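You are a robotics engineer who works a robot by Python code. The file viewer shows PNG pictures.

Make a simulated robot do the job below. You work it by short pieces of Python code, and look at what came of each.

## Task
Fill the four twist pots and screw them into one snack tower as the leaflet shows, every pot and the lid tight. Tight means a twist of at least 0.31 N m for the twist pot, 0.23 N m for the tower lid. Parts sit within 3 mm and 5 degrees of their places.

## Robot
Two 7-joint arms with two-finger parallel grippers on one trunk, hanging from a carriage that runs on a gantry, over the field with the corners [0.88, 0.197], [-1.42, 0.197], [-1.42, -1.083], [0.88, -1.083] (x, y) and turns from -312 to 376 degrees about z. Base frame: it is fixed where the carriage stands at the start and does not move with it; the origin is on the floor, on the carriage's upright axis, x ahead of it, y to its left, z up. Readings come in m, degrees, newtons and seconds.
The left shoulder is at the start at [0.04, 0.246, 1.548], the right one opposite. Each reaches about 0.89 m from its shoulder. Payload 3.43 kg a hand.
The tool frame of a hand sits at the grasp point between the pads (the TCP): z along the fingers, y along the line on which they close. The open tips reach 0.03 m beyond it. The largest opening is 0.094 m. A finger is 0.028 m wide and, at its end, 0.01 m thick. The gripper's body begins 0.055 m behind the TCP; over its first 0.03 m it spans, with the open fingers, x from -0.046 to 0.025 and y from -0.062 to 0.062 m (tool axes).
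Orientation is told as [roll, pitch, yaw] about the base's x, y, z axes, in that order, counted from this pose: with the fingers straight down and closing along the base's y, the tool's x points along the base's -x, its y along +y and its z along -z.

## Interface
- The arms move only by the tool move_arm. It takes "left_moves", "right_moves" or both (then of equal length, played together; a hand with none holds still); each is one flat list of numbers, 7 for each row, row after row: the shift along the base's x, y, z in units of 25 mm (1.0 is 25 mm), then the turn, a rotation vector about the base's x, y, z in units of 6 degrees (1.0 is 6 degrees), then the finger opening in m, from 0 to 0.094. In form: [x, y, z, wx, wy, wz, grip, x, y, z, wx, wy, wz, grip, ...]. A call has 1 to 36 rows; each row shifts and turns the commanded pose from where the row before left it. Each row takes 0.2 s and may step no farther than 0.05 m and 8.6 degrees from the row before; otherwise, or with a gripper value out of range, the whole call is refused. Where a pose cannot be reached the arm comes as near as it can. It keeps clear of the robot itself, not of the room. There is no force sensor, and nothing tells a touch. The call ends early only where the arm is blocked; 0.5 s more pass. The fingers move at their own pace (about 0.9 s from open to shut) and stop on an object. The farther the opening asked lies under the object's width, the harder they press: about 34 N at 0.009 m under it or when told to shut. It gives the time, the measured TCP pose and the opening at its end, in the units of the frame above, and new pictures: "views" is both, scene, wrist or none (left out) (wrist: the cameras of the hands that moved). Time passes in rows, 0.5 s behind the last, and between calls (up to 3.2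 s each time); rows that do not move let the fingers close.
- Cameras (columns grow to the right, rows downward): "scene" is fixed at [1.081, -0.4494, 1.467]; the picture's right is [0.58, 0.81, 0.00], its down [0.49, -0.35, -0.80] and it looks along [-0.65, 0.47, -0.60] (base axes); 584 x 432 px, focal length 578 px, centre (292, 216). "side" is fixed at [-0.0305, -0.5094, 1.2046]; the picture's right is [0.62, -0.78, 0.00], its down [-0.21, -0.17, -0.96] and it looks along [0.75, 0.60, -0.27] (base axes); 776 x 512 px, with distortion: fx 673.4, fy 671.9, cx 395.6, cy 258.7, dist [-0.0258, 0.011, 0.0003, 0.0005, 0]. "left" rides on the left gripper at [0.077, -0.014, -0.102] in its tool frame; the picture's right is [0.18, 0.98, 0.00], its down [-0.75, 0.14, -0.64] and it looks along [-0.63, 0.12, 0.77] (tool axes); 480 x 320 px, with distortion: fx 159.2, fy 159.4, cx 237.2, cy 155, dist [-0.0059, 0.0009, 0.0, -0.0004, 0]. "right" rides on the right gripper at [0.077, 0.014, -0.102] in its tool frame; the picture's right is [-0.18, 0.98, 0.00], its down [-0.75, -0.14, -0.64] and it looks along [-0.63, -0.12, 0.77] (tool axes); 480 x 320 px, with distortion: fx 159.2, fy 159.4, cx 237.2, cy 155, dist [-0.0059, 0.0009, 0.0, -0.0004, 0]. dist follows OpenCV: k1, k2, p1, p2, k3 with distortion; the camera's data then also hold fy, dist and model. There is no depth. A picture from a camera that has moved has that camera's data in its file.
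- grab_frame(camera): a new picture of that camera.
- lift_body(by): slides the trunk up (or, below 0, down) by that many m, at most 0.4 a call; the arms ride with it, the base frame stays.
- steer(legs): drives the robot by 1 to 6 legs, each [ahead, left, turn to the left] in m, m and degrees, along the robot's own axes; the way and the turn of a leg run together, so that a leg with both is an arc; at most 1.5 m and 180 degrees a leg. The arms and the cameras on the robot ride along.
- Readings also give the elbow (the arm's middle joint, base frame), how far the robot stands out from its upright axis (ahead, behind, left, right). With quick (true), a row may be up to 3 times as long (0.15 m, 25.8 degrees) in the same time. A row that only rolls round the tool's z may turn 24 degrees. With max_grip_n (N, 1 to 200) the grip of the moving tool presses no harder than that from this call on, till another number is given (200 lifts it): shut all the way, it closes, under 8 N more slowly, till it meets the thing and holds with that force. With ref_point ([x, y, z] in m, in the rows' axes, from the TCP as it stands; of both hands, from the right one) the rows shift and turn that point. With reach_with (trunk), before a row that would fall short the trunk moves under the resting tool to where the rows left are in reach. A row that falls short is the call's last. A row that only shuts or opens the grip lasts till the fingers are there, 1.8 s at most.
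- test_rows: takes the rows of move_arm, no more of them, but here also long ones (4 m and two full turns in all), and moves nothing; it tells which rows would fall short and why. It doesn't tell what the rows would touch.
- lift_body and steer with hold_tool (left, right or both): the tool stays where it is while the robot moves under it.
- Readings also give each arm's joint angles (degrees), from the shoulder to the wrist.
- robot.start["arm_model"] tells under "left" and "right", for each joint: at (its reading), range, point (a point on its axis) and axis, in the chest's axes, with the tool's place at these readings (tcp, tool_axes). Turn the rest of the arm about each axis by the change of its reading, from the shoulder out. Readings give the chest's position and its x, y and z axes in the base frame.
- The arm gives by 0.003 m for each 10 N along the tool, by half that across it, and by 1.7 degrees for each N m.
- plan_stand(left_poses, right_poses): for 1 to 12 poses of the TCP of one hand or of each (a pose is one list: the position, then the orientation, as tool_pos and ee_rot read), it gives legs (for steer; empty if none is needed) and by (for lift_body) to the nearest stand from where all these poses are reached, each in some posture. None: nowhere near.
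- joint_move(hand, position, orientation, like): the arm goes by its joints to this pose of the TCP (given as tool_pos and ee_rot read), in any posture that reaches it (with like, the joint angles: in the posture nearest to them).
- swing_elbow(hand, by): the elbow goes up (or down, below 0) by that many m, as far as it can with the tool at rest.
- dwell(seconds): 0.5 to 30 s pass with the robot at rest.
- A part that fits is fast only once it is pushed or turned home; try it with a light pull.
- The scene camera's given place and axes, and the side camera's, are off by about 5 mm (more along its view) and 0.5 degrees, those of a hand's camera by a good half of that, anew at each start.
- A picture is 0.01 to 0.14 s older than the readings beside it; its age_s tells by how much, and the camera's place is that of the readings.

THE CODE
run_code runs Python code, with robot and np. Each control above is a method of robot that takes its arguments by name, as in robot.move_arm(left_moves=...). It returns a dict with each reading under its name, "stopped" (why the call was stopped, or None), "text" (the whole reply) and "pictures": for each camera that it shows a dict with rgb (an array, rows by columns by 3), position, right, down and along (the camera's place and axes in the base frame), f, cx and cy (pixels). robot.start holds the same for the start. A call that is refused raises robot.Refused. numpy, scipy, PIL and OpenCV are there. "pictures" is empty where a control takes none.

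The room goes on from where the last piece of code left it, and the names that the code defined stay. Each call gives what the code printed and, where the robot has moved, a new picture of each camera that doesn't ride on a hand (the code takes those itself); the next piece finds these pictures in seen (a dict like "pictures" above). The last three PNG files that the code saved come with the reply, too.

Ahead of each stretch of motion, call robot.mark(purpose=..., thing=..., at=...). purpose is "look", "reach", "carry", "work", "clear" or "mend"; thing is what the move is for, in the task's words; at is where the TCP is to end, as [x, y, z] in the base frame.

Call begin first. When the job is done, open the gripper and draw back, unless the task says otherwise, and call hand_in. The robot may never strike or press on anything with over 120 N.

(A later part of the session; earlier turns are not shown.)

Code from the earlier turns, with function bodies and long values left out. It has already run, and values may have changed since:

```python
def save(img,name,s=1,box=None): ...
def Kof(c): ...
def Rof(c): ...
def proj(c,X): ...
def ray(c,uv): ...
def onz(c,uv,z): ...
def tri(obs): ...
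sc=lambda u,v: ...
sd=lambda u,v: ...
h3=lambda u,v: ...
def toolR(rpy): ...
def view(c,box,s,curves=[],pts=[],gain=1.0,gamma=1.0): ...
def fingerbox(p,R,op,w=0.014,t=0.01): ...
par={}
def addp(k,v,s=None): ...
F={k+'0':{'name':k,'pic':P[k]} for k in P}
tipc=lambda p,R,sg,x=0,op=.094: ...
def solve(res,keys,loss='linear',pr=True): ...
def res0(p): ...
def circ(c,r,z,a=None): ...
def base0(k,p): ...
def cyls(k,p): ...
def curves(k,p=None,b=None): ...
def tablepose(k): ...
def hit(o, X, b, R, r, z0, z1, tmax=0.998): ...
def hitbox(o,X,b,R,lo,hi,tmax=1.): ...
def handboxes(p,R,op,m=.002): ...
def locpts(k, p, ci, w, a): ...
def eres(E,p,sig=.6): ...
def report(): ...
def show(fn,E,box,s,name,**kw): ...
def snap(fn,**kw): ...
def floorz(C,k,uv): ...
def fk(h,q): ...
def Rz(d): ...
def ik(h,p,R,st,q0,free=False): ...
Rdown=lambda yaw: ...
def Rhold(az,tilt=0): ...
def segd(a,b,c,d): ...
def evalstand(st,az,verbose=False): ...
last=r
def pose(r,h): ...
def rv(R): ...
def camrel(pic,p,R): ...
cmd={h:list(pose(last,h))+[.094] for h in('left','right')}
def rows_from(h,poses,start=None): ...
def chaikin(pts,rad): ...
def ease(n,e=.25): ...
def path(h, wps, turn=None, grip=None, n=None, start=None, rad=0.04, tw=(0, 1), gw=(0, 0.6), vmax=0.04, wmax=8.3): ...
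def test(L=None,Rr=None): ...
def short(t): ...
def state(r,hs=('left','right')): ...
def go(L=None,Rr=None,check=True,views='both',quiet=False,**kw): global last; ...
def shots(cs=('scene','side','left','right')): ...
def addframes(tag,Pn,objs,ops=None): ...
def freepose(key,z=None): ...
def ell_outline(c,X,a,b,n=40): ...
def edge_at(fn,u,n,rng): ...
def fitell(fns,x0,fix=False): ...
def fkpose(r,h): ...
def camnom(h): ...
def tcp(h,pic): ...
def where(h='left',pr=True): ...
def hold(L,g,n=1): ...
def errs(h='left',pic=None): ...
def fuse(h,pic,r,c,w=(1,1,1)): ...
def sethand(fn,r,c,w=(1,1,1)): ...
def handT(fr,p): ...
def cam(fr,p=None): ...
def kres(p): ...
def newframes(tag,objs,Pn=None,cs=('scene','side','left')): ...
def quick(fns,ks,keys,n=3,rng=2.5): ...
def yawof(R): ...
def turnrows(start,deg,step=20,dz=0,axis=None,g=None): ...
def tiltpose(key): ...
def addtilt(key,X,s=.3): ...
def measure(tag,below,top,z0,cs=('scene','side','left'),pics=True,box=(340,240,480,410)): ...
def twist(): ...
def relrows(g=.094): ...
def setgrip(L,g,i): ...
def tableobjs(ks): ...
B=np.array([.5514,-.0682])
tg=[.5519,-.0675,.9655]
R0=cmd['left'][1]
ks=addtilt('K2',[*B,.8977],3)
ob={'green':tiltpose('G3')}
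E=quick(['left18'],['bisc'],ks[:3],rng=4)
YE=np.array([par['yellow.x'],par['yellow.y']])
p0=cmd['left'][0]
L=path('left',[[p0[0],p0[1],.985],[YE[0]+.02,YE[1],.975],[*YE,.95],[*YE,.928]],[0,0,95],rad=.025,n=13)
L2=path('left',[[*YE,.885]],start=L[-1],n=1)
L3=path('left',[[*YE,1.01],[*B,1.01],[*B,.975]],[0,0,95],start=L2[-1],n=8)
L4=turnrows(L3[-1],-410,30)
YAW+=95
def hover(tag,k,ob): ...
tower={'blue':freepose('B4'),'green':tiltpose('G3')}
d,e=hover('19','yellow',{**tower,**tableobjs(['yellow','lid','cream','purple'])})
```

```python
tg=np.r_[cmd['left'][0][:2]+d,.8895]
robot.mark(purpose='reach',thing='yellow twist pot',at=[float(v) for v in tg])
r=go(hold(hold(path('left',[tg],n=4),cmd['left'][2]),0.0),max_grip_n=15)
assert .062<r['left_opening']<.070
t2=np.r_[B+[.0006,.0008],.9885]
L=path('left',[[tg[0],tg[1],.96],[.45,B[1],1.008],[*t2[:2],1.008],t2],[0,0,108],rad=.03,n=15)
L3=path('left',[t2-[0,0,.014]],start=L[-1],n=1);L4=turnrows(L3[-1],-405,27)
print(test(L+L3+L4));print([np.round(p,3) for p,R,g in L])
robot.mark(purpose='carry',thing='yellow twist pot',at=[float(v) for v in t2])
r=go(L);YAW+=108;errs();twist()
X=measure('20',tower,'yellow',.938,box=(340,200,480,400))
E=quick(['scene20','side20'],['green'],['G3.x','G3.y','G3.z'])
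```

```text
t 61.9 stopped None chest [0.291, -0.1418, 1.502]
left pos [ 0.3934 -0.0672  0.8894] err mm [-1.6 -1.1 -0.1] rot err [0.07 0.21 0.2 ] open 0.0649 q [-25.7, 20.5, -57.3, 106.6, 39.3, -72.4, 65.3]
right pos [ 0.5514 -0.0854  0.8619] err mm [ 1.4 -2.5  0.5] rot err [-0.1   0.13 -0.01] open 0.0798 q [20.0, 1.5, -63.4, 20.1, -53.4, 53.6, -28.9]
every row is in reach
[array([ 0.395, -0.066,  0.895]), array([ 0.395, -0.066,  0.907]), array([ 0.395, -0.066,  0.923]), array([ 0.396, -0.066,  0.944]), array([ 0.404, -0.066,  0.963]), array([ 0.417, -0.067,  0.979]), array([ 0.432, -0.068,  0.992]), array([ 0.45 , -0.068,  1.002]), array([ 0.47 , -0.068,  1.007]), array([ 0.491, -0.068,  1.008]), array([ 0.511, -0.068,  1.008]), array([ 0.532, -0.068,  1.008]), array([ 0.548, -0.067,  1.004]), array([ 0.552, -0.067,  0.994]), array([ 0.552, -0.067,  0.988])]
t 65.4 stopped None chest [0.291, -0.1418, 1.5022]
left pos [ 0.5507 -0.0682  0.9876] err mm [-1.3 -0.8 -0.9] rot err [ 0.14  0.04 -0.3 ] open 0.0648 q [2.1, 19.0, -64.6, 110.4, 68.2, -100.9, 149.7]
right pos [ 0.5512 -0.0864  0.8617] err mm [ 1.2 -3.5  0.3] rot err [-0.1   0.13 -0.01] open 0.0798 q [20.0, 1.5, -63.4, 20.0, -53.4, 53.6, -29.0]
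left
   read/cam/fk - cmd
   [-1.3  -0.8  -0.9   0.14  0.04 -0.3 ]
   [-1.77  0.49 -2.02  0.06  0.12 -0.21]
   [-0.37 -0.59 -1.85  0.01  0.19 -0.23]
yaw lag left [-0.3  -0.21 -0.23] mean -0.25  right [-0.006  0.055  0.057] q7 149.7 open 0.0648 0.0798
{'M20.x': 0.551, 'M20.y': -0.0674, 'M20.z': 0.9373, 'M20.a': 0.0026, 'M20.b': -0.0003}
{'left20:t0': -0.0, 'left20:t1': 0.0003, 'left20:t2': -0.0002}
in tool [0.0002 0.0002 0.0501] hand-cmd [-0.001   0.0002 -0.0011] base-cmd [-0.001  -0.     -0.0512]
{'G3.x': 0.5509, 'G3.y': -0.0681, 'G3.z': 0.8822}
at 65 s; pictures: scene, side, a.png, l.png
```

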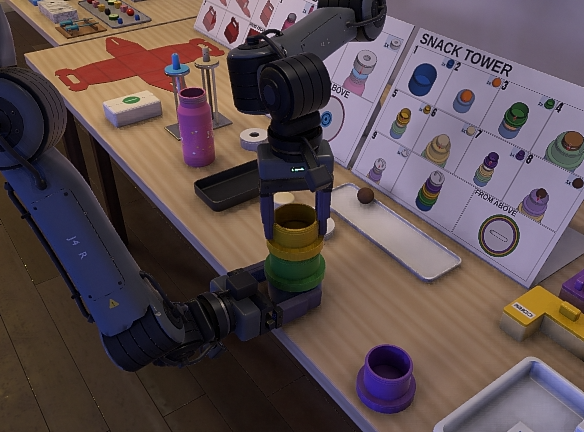

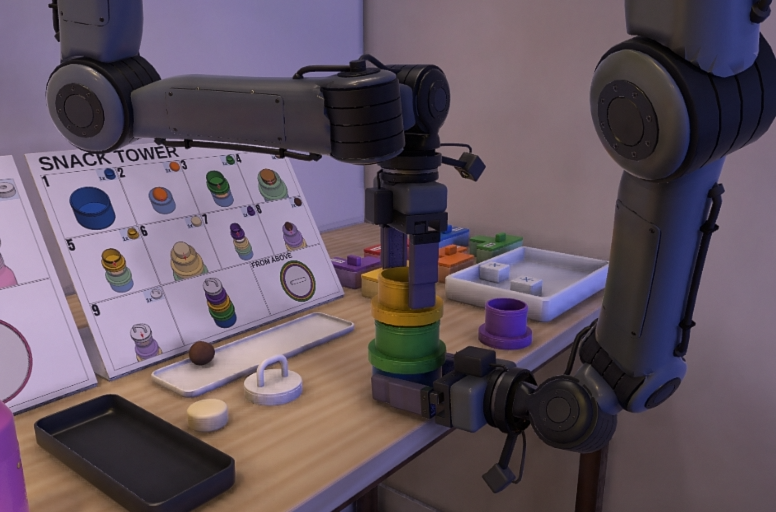

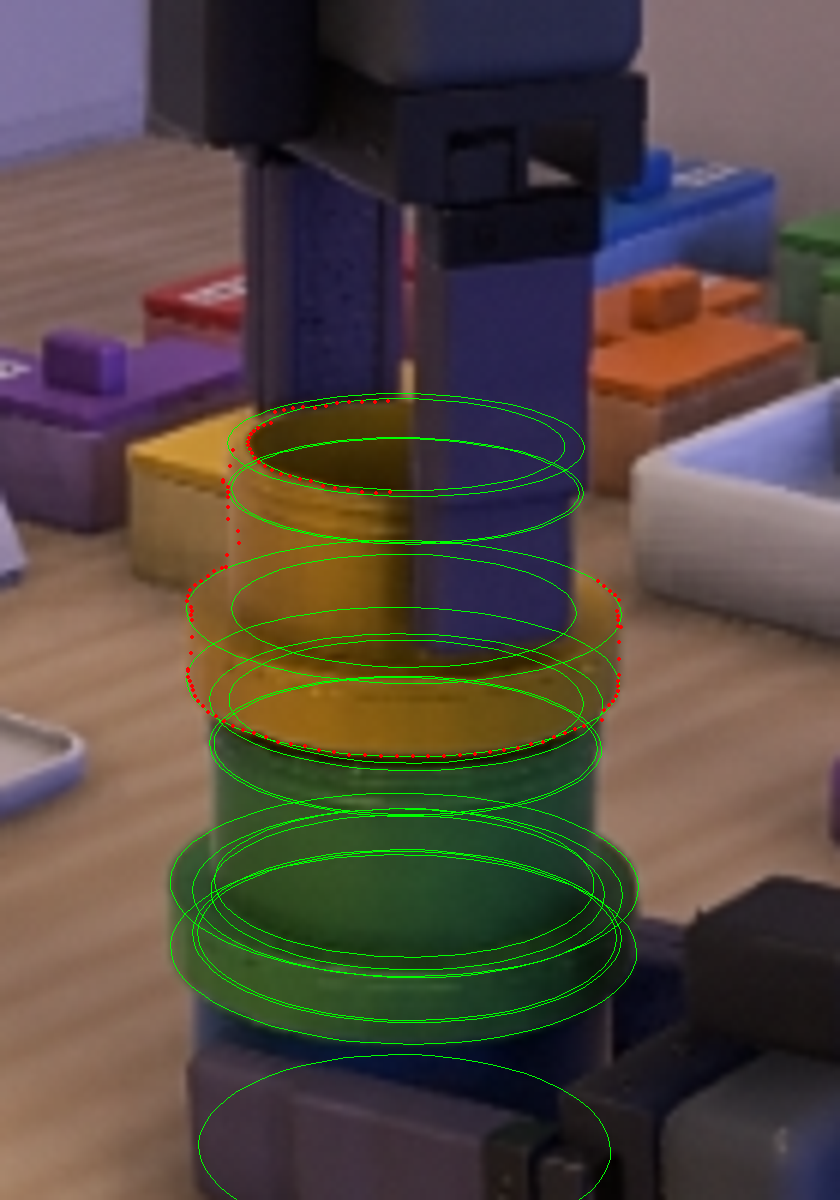

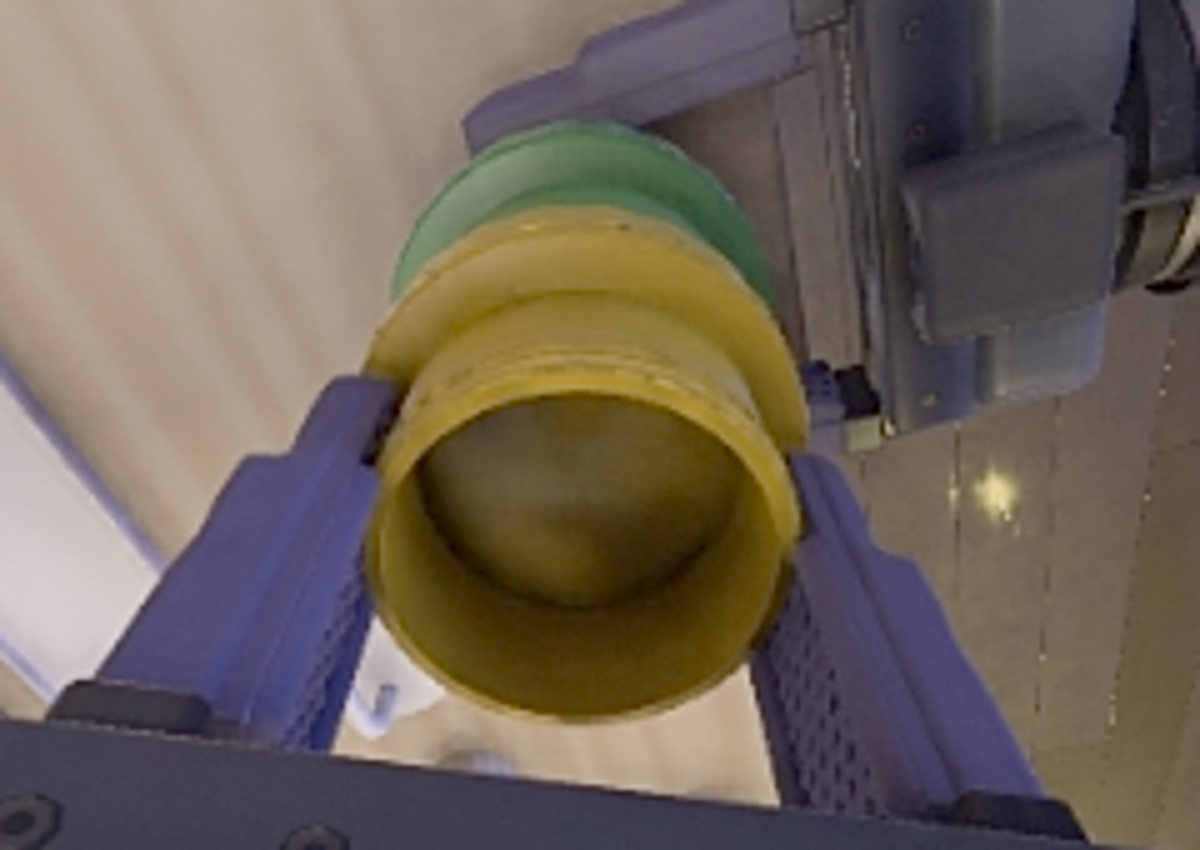

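```python
p0=cmd['left'][0]
robot.mark(purpose='carry',thing='yellow twist pot',at=[.551,-.068,.976])
r=go(path('left',[p0+[0,-.0007,-.002],p0+[0,-.0007,-.0127]],n=5),quiet=True);twist()
X=measure('21',tower,'yellow',.926,pics=False)
assert X[2]<.9275
robot.mark(purpose='work',thing='yellow twist pot',at=[.551,-.068,.971])
AX=cmd['left'][0][:2].copy()
r=go(turnrows(cmd['left'],-315,15,dz=-.0038,axis=AX));YAW-=315
twist();errs()
X=measure('22',tower,'yellow',.922,box=(340,200,480,400))
```

```text
yaw lag left [-0.4  -0.19 -0.23] mean -0.27  right [-0.108  0.005  0.057] q7 146.3 open 0.0648 0.0798
{'M21.x': 0.5515, 'M21.y': -0.0687, 'M21.z': 0.9252, 'M21.a': 0.0016, 'M21.b': 0.0007}
{'left21:t0': -0.0002, 'left21:t1': 0.0006, 'left21:t2': -0.0001}
in tool [0.0001 0.0002 0.0504] hand-cmd [-0.0005 -0.0004 -0.0002] base-cmd [-0.0005 -0.0006 -0.0506]
t 71.4 stopped None chest [0.2911, -0.1418, 1.5022]
left pos [ 0.5511 -0.069   0.9723] err mm [-0.9 -0.9  0.3] rot err [ 0.22 -0.04 -0.7 ] open 0.0647 q [-16.5, 0.3, -18.8, 109.0, -57.8, -96.1, -87.6]
right pos [ 0.5515 -0.0866  0.8618] err mm [ 1.5 -3.7  0.4] rot err [-0.2  -0.08  0.1 ] open 0.0798 q [19.9, 1.5, -63.2, 20.1, -53.5, 53.4, -29.3]
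yaw lag left [-0.7  -0.51 -0.5 ] mean -0.57  right [0.104 0.098 0.069] q7 -87.6 open 0.0647 0.0798
left
   read/cam/fk - cmd
   [-0.9  -0.9   0.3   0.22 -0.04 -0.7 ]
   [-0.78 -1.09  0.74  0.22 -0.1  -0.51]
   [ 0.5  -0.83 -0.04  0.18 -0.06 -0.5 ]
{'M22.x': 0.5511, 'M22.y': -0.0687, 'M22.z': 0.9216, 'M22.a': -0.0007, 'M22.b': -0.0021}
{'left22:t0': -0.0007, 'left22:t1': 0.0002, 'left22:t2': -0.0002}
in tool [0.0002 0.0004 0.0506] hand-cmd [-0.0013 -0.0005  0.0001] base-cmd [-0.0009 -0.0006 -0.0504]
at 71 s; pictures: scene, side, a.png, l.png
```

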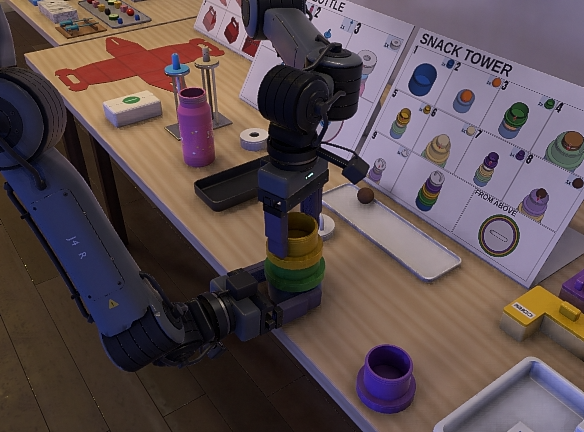

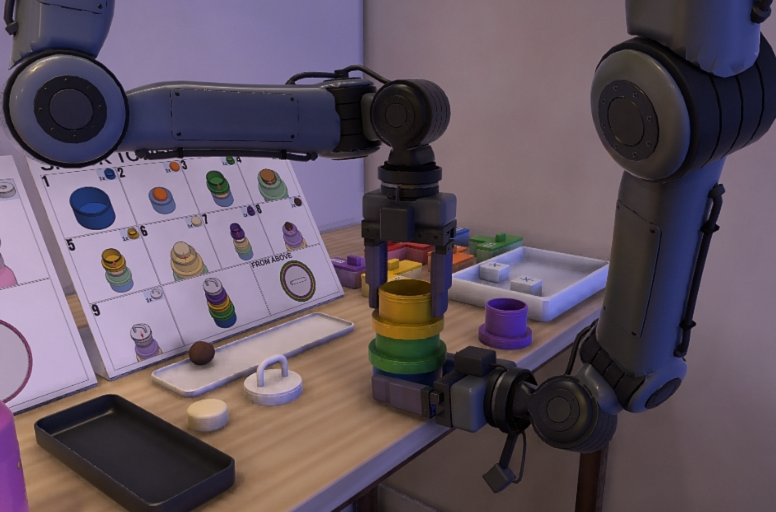

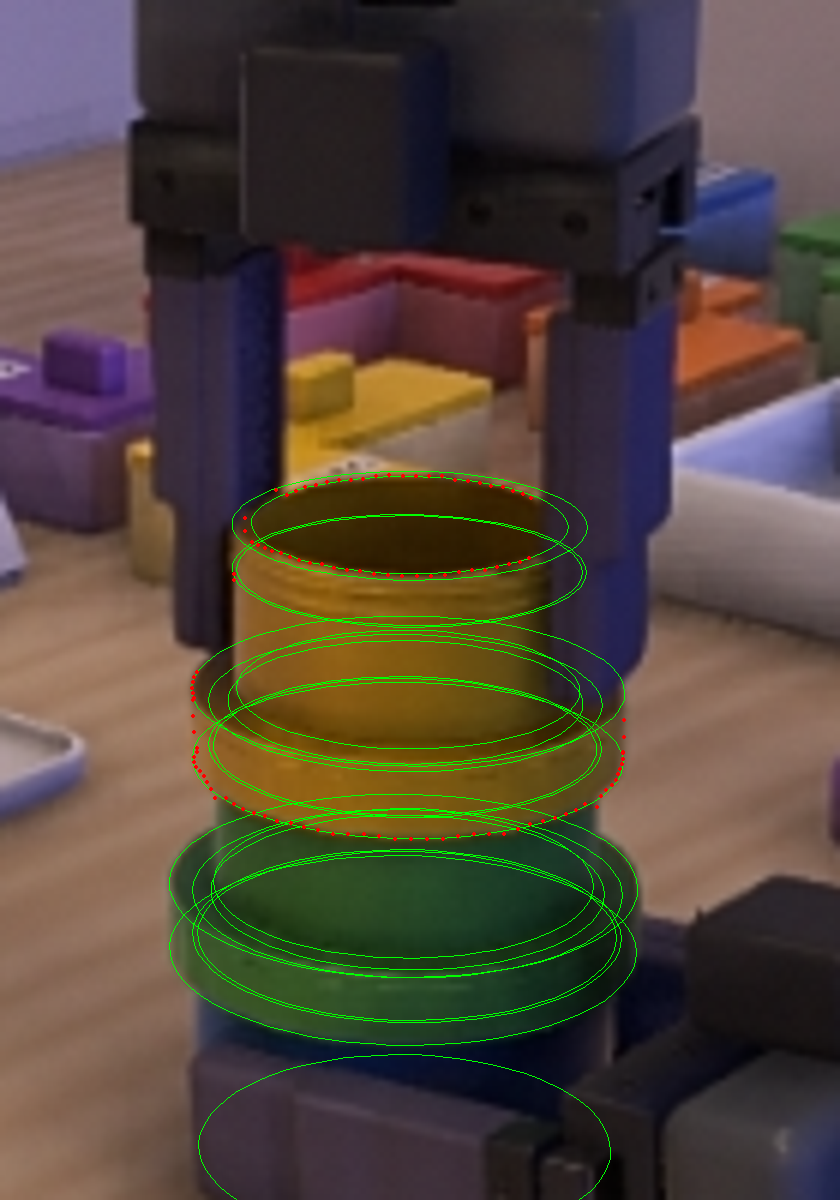

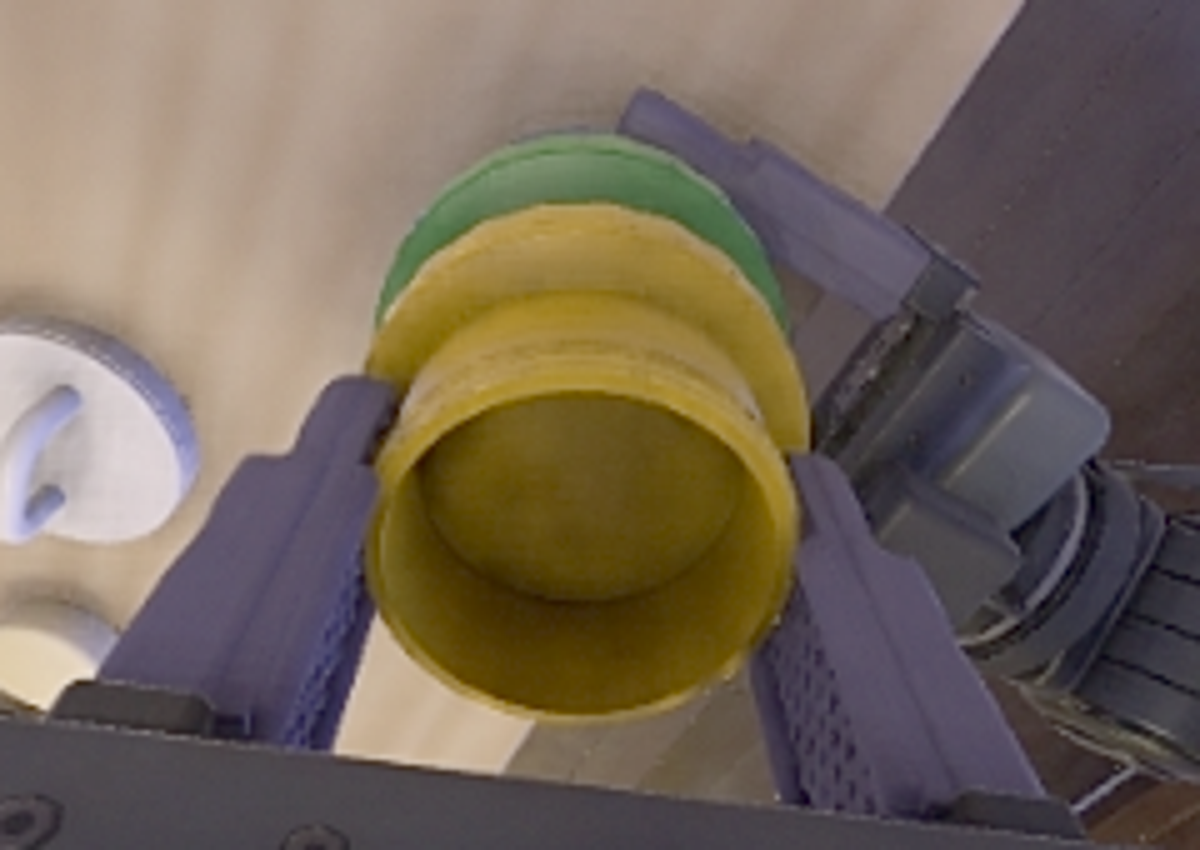

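```python
def tighten(steps,base,need):
    global YAW
    for a in steps:
        go(turnrows(cmd['left'],-a,12,dz=-.004*a/360,axis=AX),quiet=True);YAW-=a
        t=twist();print('  yaw',YAW,'twist by holder',round((base-t[1].mean())/1.7,2),last['left_joint angles'])
        if base-t[1].mean()>need: return True
    return False
ok=tighten([40,15,15,15],.05,.75);print(ok)
errs();errs('right')
X=measure('23',tower,'yellow',.921,box=(340,200,480,400))
```

```text
yaw lag left [0.6  0.56 0.55] mean 0.57  right [-0.591 -0.643 -0.69 ] q7 -119.3 open 0.0647 0.0798
  yaw -203 twist by holder 0.41 [-15.9, -2.4, -15.7, 107.5, -68.7, -97.3, -119.3]
yaw lag left [1.4  1.29 1.31] mean 1.33  right [-1.092 -1.169 -1.14 ] q7 -135.0 open 0.0657 0.0798
  yaw -218 twist by holder 0.7 [-16.2, -3.0, -15.2, 107.7, -67.9, -97.8, -135.0]
True
left
   read/cam/fk - cmd
   [-0.9   0.    1.71  0.34  0.12  1.4 ]
   [-0.62  0.15  0.08  0.25  0.01  1.29]
   [-0.69 -0.13 -0.09  0.29  0.11  1.31]
right
   read/cam/fk - cmd
   [ 1.9  -2.67 -0.53  0.   -0.17 -1.09]
   [ 1.75 -2.37  0.07 -0.04 -0.12 -1.17]
   [ 2.05 -2.97 -0.65  0.02 -0.24 -1.14]
{'M23.x': 0.5519, 'M23.y': -0.0681, 'M23.z': 0.9209, 'M23.a': -0.0006, 'M23.b': -0.0022}
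{'left23:t0': -0.0001, 'left23:t1': 0.0004, 'left23:t2': -0.0001}
in tool [0.0009 0.0002 0.051 ] hand-cmd [-0.0007  0.0004  0.0005] base-cmd [-0.0001 -0.     -0.0505]
at 73 s; pictures: scene, side, a.png, l.png
```

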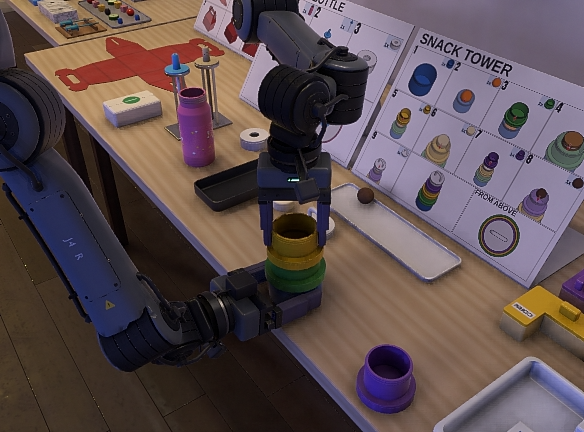

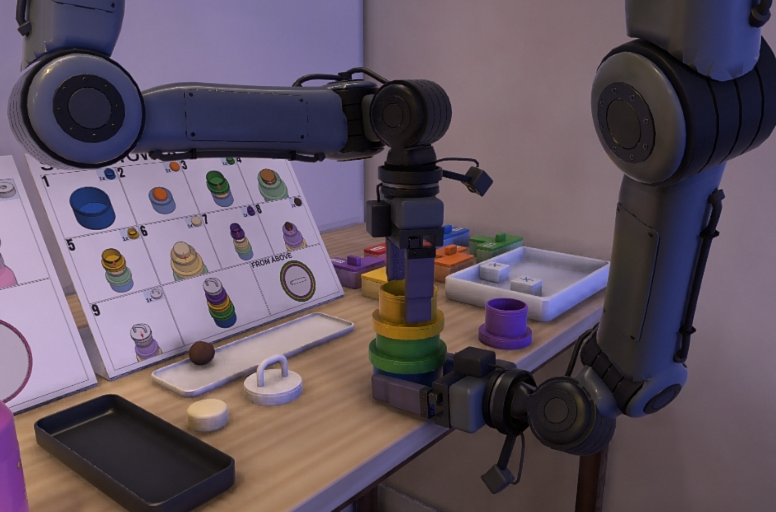

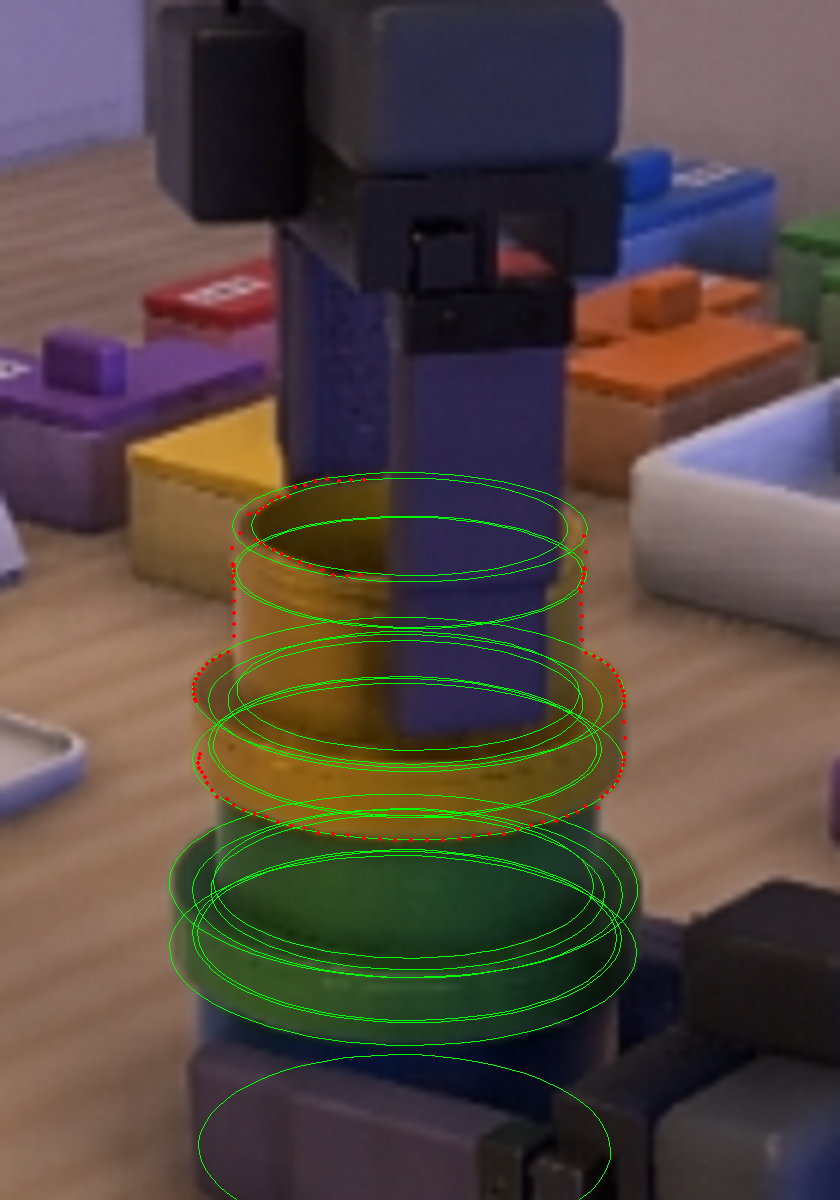

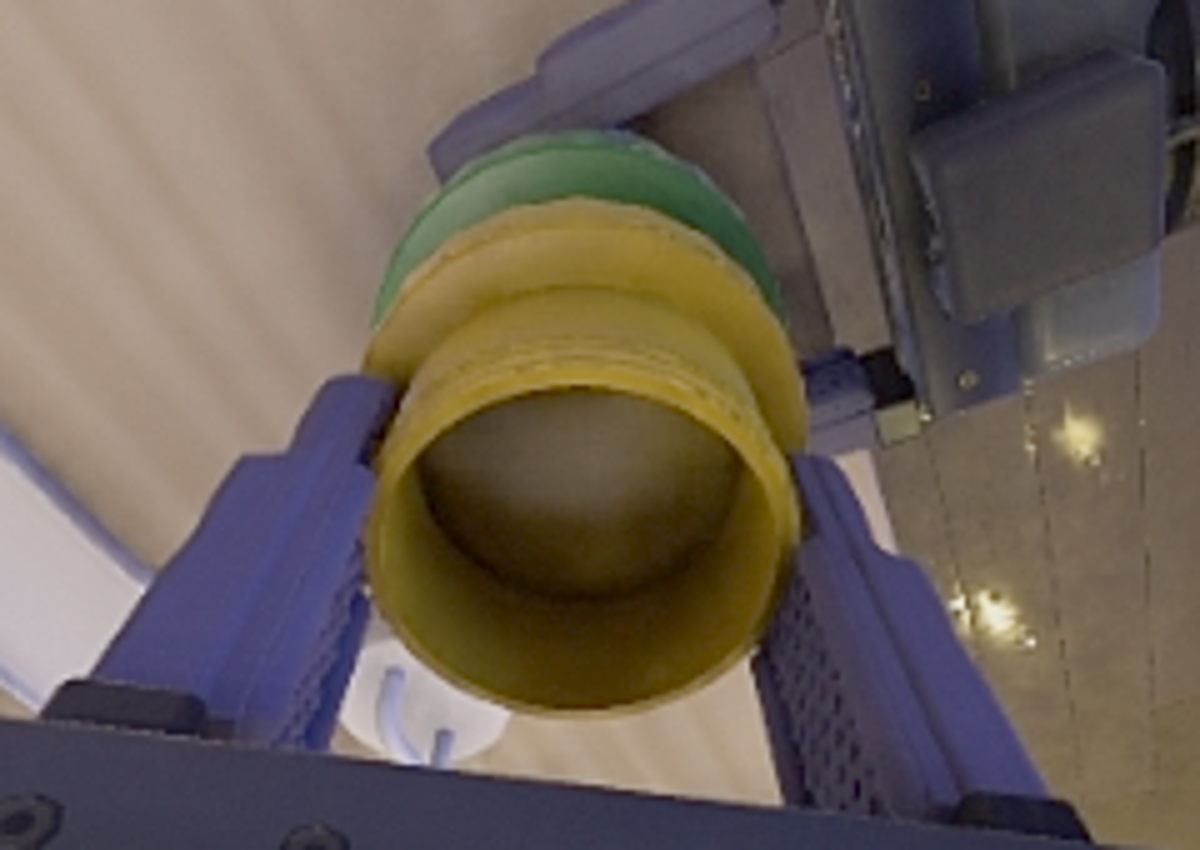

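```python
CR=np.array([par['cream.x'],par['cream.y']])
p0=cmd['left'][0];L0=relrows(.088)
L=path('left',[[p0[0],p0[1],1.028],[.47,-.02,1.018],[CR[0]+.01,CR[1]-.005,.96],[*CR,.93],[*CR,.903]],[0,0,78],start=L0[-1],rad=.025,n=16)
L=setgrip(L,.058,8)
print(test(L0+L)); print([np.round(p,3) for p,R,g in L])
robot.mark(purpose='clear',thing='yellow twist pot',at=[float(p0[0]),float(p0[1]),1.02])
r=go(L0,quiet=True)
robot.mark(purpose='reach',thing='cream-coloured snack',at=[float(CR[0]),float(CR[1]),.903])
r=go(L);YAW+=78;errs();twist()
ks=addtilt('Y3',[.5514,-.0682,.921]);tower['yellow']=tiltpose('Y3')
d,e=hover('24','cream',{**tower,**tableobjs(['lid','cream','purple'])})
E=quick(['scene24','side24'],['yellow','green'],ks+['G3.x','G3.y','G3.z'])
show('side24',E,(170,240,545,480),4,'a.png')
```

```text
every row is in reach
[array([ 0.552, -0.068,  0.978]), array([ 0.552, -0.068,  0.992]), array([ 0.551, -0.068,  1.011]), array([ 0.535, -0.058,  1.026]), array([ 0.513, -0.046,  1.023]), array([ 0.492, -0.033,  1.021]), array([ 0.47 , -0.02 ,  1.016]), array([ 0.45 , -0.008,  1.007]), array([0.43 , 0.004, 0.996]), array([0.41 , 0.015, 0.985]), array([0.39 , 0.027, 0.975]), array([0.371, 0.038, 0.962]), array([0.358, 0.045, 0.942]), array([0.354, 0.047, 0.923]), array([0.354, 0.047, 0.91 ]), array([0.354, 0.047, 0.903])]
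t 77.9 stopped None chest [0.2895, -0.1425, 1.5019]
left pos [0.3524 0.0454 0.9017] err mm [-1.1 -2.  -1.3] rot err [-0.01 -0.14 -0.  ] open 0.0596 q [-16.0, 51.3, -67.6, 117.8, -4.1, -64.7, -60.0]
right pos [ 0.5509 -0.0856  0.8621] err mm [ 0.9 -2.7  0.7] rot err [-0.1   0.11 -0.  ] open 0.0798 q [20.0, 1.5, -63.2, 20.0, -53.6, 53.4, -29.1]
left
   read/cam/fk - cmd
   [-1.12 -2.04 -1.3  -0.01 -0.14 -0.  ]
   [-1.29 -0.87 -1.08  0.15 -0.03 -0.01]
   [-2.03 -1.67 -1.93  0.   -0.04 -0.01]
yaw lag left [-0.   -0.01 -0.01] mean -0.01  right [-0.005  0.115  0.065] q7 -60.0 open 0.0596 0.0798
{'cream.x': 0.3533, 'cream.y': 0.0477}
{'left24:t0': -0.0012, 'left24:t1': 0.0002, 'left24:t2': 0.0006}
in tool [0.0019 0.0003 0.063 ] hand-cmd [-0.002  -0.0008 -0.0002] needed shift [0.0018 0.001 ]
{'Y3.x': 0.5513, 'Y3.y': -0.0679, 'Y3.z': 0.9209, 'Y3.a': -0.003, 'Y3.b': 0.001, 'G3.x': 0.551, 'G3.y': -0.0681, 'G3.z': 0.8821}
at 78 s; pictures: scene, side, l.png, a.png
```

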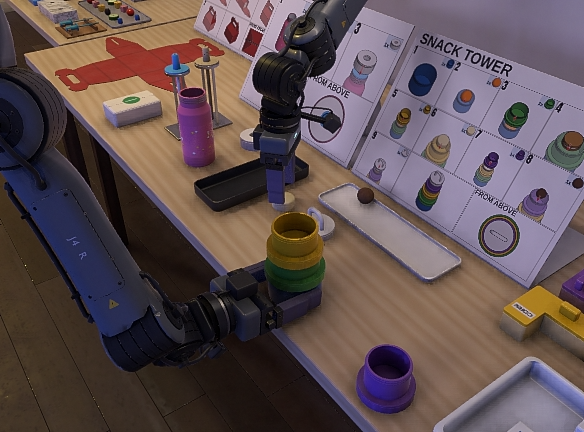

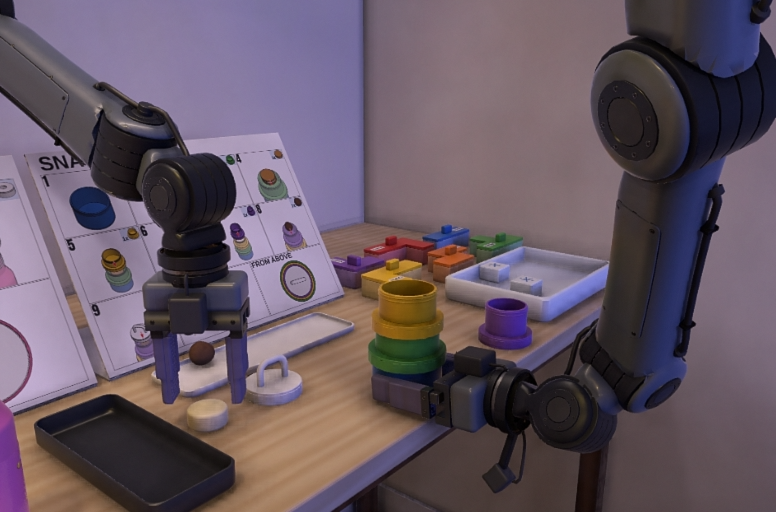

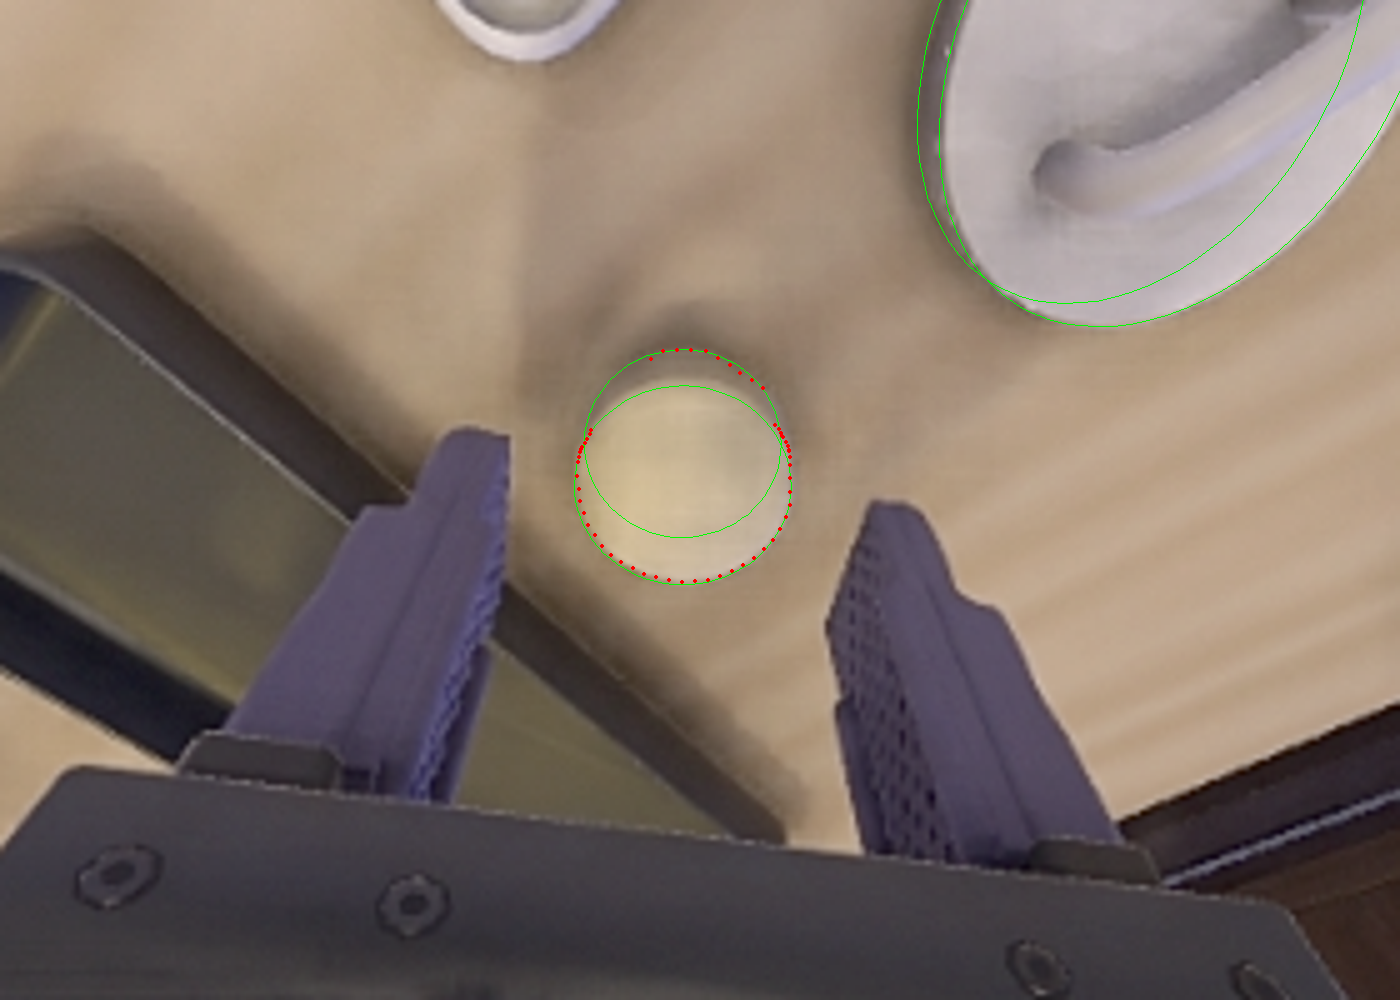

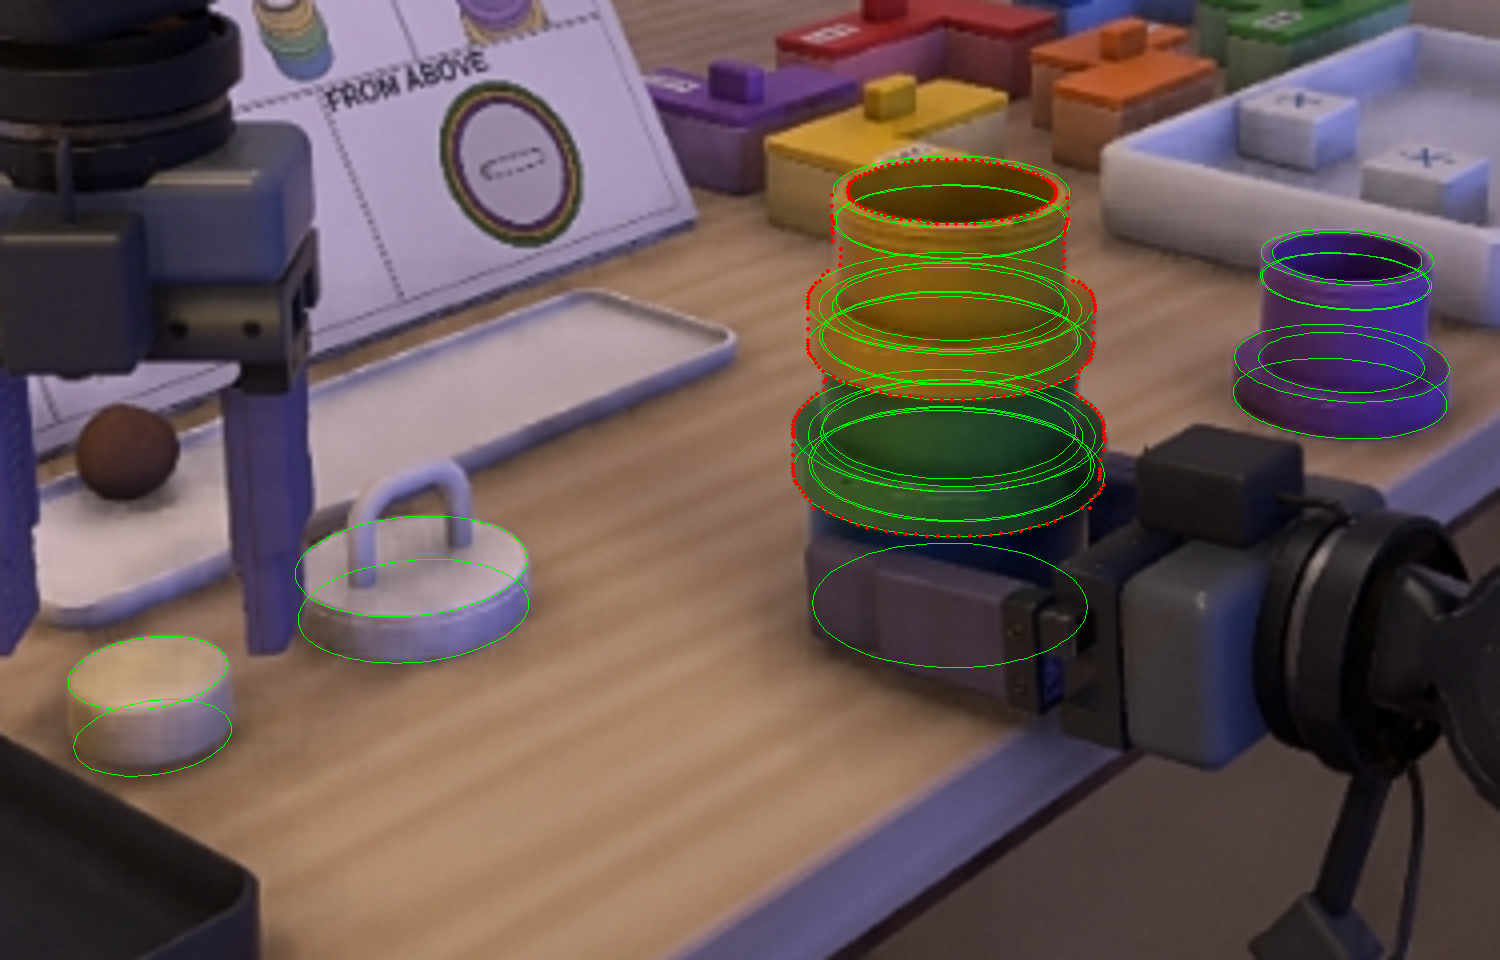

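```python
B=np.array([.5513,-.0680])
tg=np.r_[cmd['left'][0][:2]+d,.8803]
robot.mark(purpose='reach',thing='cream-coloured snack',at=[float(v) for v in tg])
r=go(hold(path('left',[tg],n=3),0.0),max_grip_n=5)
assert .036<r['left_opening']<.044
t2=np.r_[B+[.0008,.0014],1.001]
L=path('left',[[tg[0],tg[1],.945],[.46,-.015,1.028],[*t2[:2],1.028],t2],[0,0,100],rad=.03,n=16)
print([np.round(p,3) for p,R,g in L])
robot.mark(purpose='carry',thing='cream-coloured snack',at=[float(v) for v in t2])
r=go(L);YAW+=100;errs()
ks=addtilt('K3',[*B,.9605],2)
newframes('25',{**tower,'cream':tiltpose('K3')})
E=quick(['left25'],['yellow'],[f'left25:t{i}' for i in range(3)])
E+=quick(['left25','scene25','side25'],['cream'],ks)
T=handT(F['left25'],par);print(T[0],T[0]-cmd['left'][0])
show('side25',E,(340,220,480,390),6,'a.png');show('left25',E,(130,50,340,200),6,'l.png',gamma=.7)
```

```text
t 80.6 stopped None chest [0.2895, -0.1425, 1.5019]
left pos [0.3542 0.0471 0.8787] err mm [-1.1 -1.4 -1.6] rot err [-0.09 -0.21  0.1 ] open 0.0406 q [-15.2, 49.3, -67.7, 113.0, -4.3, -61.9, -60.3]
right pos [ 0.5509 -0.0856  0.8621] err mm [ 0.9 -2.7  0.7] rot err [-0.1   0.11 -0.  ] open 0.0798 q [20.0, 1.5, -63.2, 20.0, -53.6, 53.4, -29.1]
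[array([0.355, 0.048, 0.887]), array([0.355, 0.048, 0.9  ]), array([0.356, 0.048, 0.92 ]), array([0.362, 0.045, 0.944]), array([0.377, 0.036, 0.962]), array([0.394, 0.025, 0.976]), array([0.412, 0.014, 0.99 ]), array([0.43 , 0.003, 1.004]), array([ 0.448, -0.008,  1.018]), array([ 0.469, -0.02 ,  1.026]), array([ 0.491, -0.032,  1.028]), array([ 0.513, -0.045,  1.028]), array([ 0.535, -0.057,  1.027]), array([ 0.55 , -0.066,  1.021]), array([ 0.552, -0.067,  1.008]), array([ 0.552, -0.067,  1.001])]
t 85.8 stopped None chest [0.2896, -0.1424, 1.5032]
left pos [ 0.5514 -0.0674  0.9999] err mm [-0.7 -0.8 -1.1] rot err [-0.05 -0.22  0.1 ] open 0.0406 q [66.7, 20.3, -114.0, 112.7, -67.9, -32.4, 141.0]
right pos [ 0.551  -0.0857  0.8621] err mm [ 1.  -2.8  0.7] rot err [-0.1   0.11 -0.  ] open 0.0798 q [20.0, 1.6, -63.6, 20.3, -53.0, 53.7, -28.5]
left
   read/cam/fk - cmd
   [-0.7  -0.8  -1.1  -0.05 -0.22  0.1 ]
   [-2.36 -0.85 -1.14 -0.08 -0.09  0.16]
   [-1.67 -0.93 -1.59 -0.05 -0.08  0.22]
{'left25:t0': -0.0002, 'left25:t1': -0.0, 'left25:t2': -0.0004}
{'K3.x': 0.5514, 'K3.y': -0.0669, 'K3.z': 0.9605, 'K3.a': -0.0059, 'K3.b': -0.0114}
[ 0.5509 -0.0672  0.9998] [-0.0012 -0.0006 -0.0012]
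at 86 s; pictures: scene, side, a.png, l.png
```

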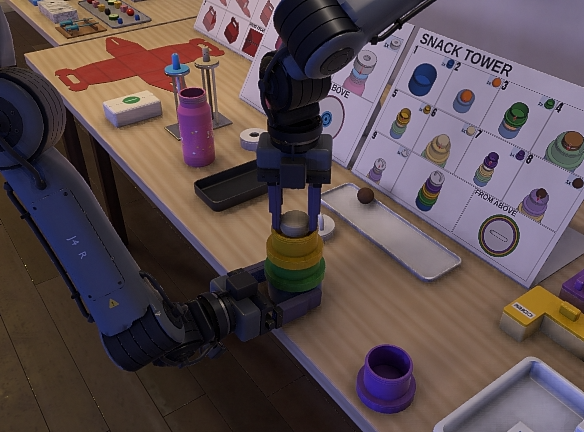

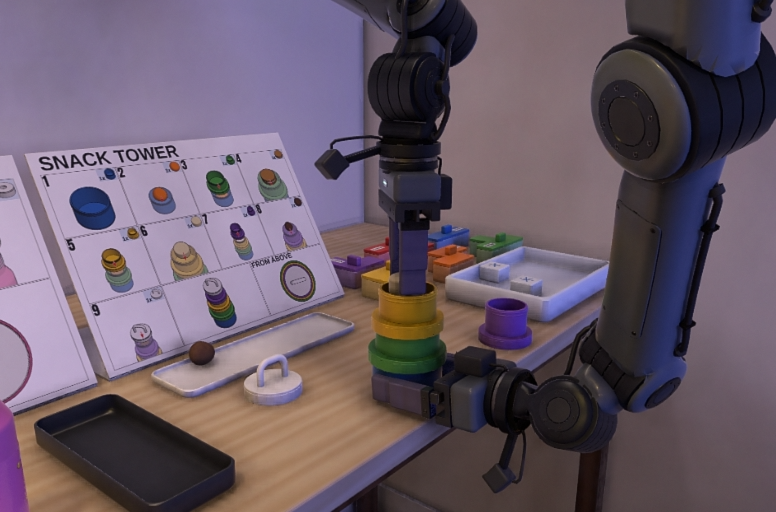

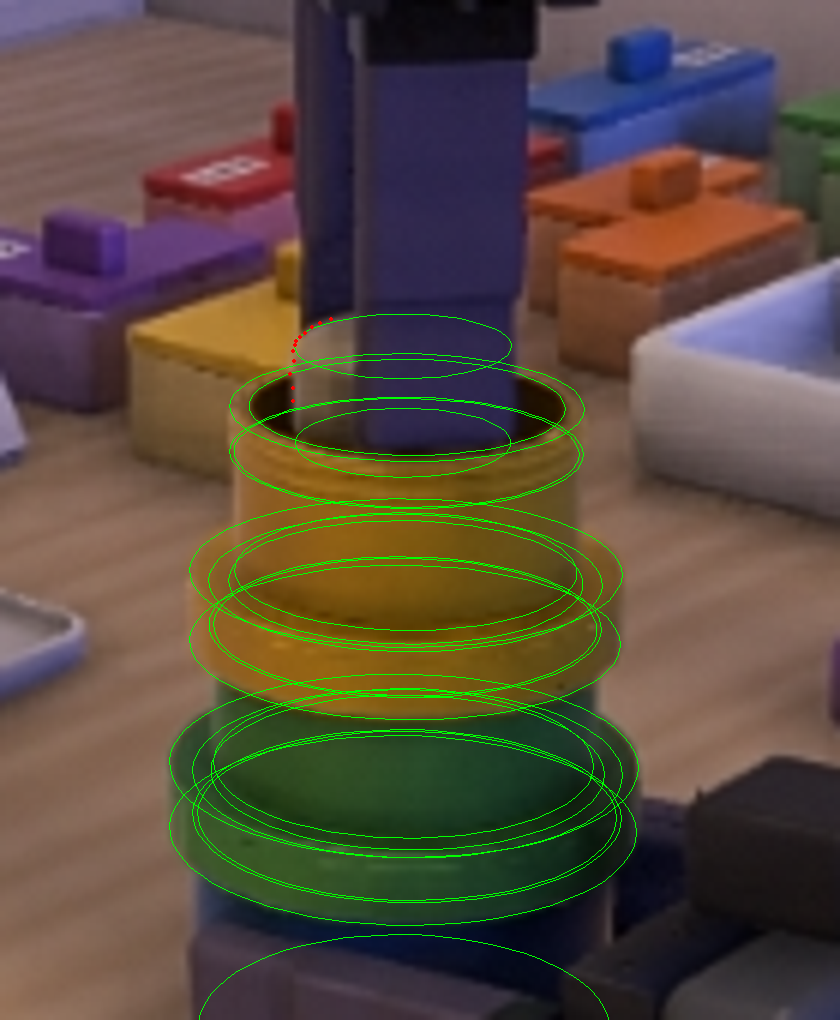

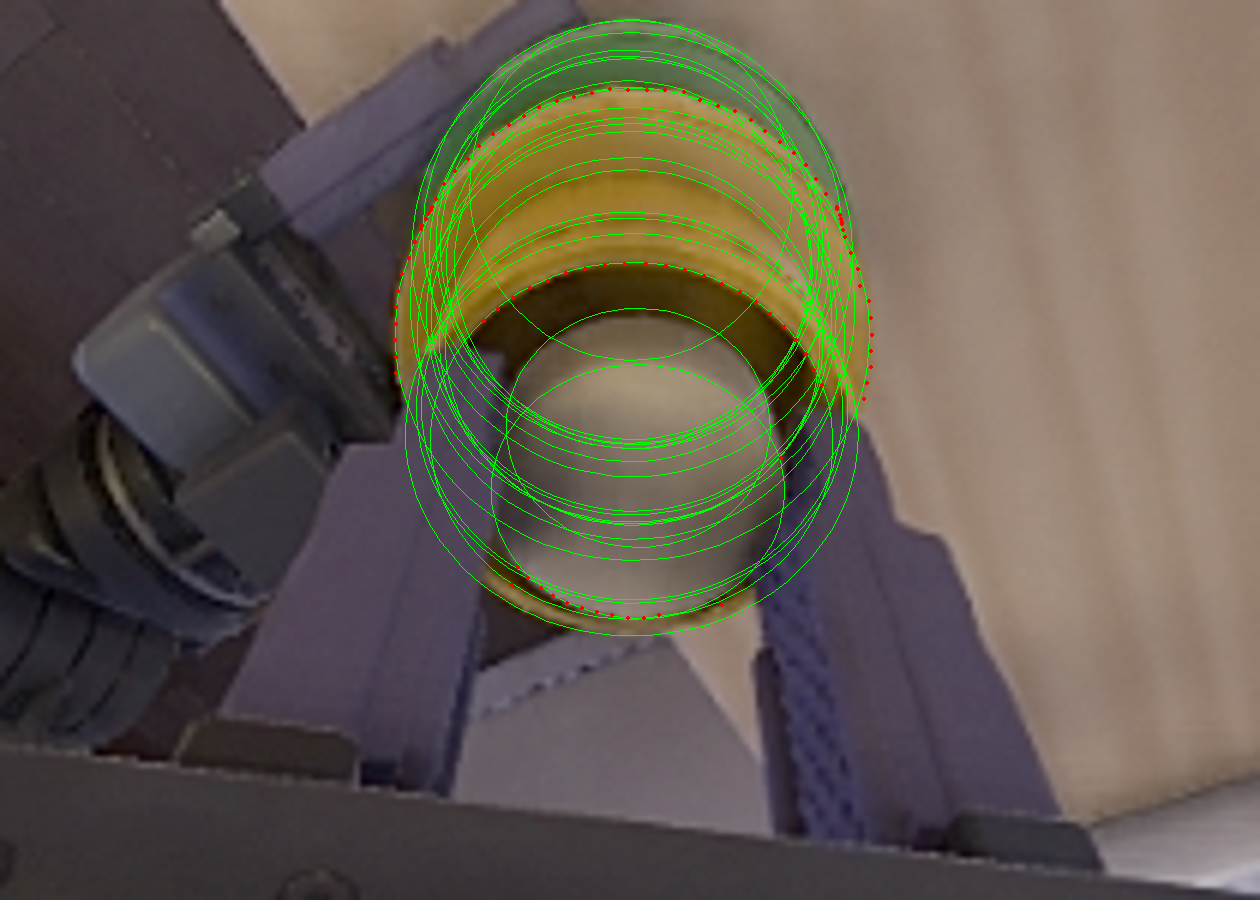

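```python
robot.mark(purpose='clear',thing='cream-coloured snack',at=[float(v) for v in cmd['left'][0]])
r=go(relrows(.080));print(r['left_elbow'])
ks=addtilt('K4',[*B,.9366],3)
newframes('26',{'yellow':tiltpose('Y3')})
E=quick(['left26'],['yellow'],[f'left26:t{i}' for i in range(3)])
F['left26']['obj']={'cream':tiltpose('K4')};addp('K4.z',.9366,.0005)
E=quick(['left26'],['cream'],ks[:3],rng=4)
show('left26',E,(130,50,340,200),6,'l.png',gamma=.55)
PU=np.array([par['purple.x'],par['purple.y']]);p0=cmd['left'][0]
for a,b in((0,0),(-20,0),(20,0),(40,40),(60,60),(90,90)):
    L=path('left',[[p0[0],p0[1],1.02],[PU[0]-.03,PU[1],1.0],[*PU,.96],[*PU,.89]],[0,0,a],rad=.025,n=10)
    L3=path('left',[[*PU,.97],[.64,B[1],1.04],[*B,1.04],[*B,1.01]],[0,0,b],start=L[-1],n=10);L4=turnrows(L3[-1],-390,26)
    print(a,b,short(test(L+L3+L4)))
```

```text
t 86.6 stopped None chest [0.2896, -0.1425, 1.5032]
left pos [ 0.5513 -0.0675  1.    ] err mm [-0.8 -0.9 -1. ] rot err [ 0.01 -0.14  0.1 ] open 0.0802 q [66.7, 20.3, -114.0, 112.7, -67.9, -32.4, 141.0]
right pos [ 0.551  -0.0857  0.8621] err mm [ 1.  -2.8  0.7] rot err [-0.2   0.09 -0.1 ] open 0.0798 q [19.9, 1.6, -63.6, 20.3, -53.0, 53.7, -28.6]
[0.6262, 0.1932, 1.364]
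{'left26:t0': -0.0002, 'left26:t1': -0.0002, 'left26:t2': -0.0006}
{'K4.x': 0.55, 'K4.y': -0.0665, 'K4.z': 0.9367}
0 0 left hand would fall short: row 33, 34, 35 (row 33: joint 3, 7 at its end (1 is at the shoulder); short by 0.001 m and 5.0 degrees; another posture of the arm reaches the last pose
-20 0 left hand would fall short: row 33, 34, 35 (row 33: joint 3, 7 at its end (1 is at the shoulder); short by 0.001 m and 26.0 degrees; another posture of the arm reaches the last pose
20 0 left hand would fall short: row 34, 35 (row 34: joint 3, 7 at its end (1 is at the shoulder); short by 0.001 m and 11.0 degrees; another posture of the arm reaches the last pose
40 40 left hand would fall short: row 15, 16, 17, 18, 19, 20, 21, 22 (row 15: joint 5, 7 at its end (1 is at the shoulder); short by 0.007 m and 1.0 degrees; another posture of the arm reaches the last pose
60 60 left hand would fall short: row 14, 15, 16, 17, 18, 19, 20, 21, 22, 23 (row 14: joint 5, 7 at its end (1 is at the shoulder); short by 0.025 m and 4.0 degrees; another posture of the arm reaches the last pose
90 90 left hand would fall short: row 14, 35 (row 14: the arm would meet the robot's body; short by 0.013 m and 3.0 degrees; another posture of the arm reaches the last pose
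at 87 s; pictures: scene, side, l.png
```

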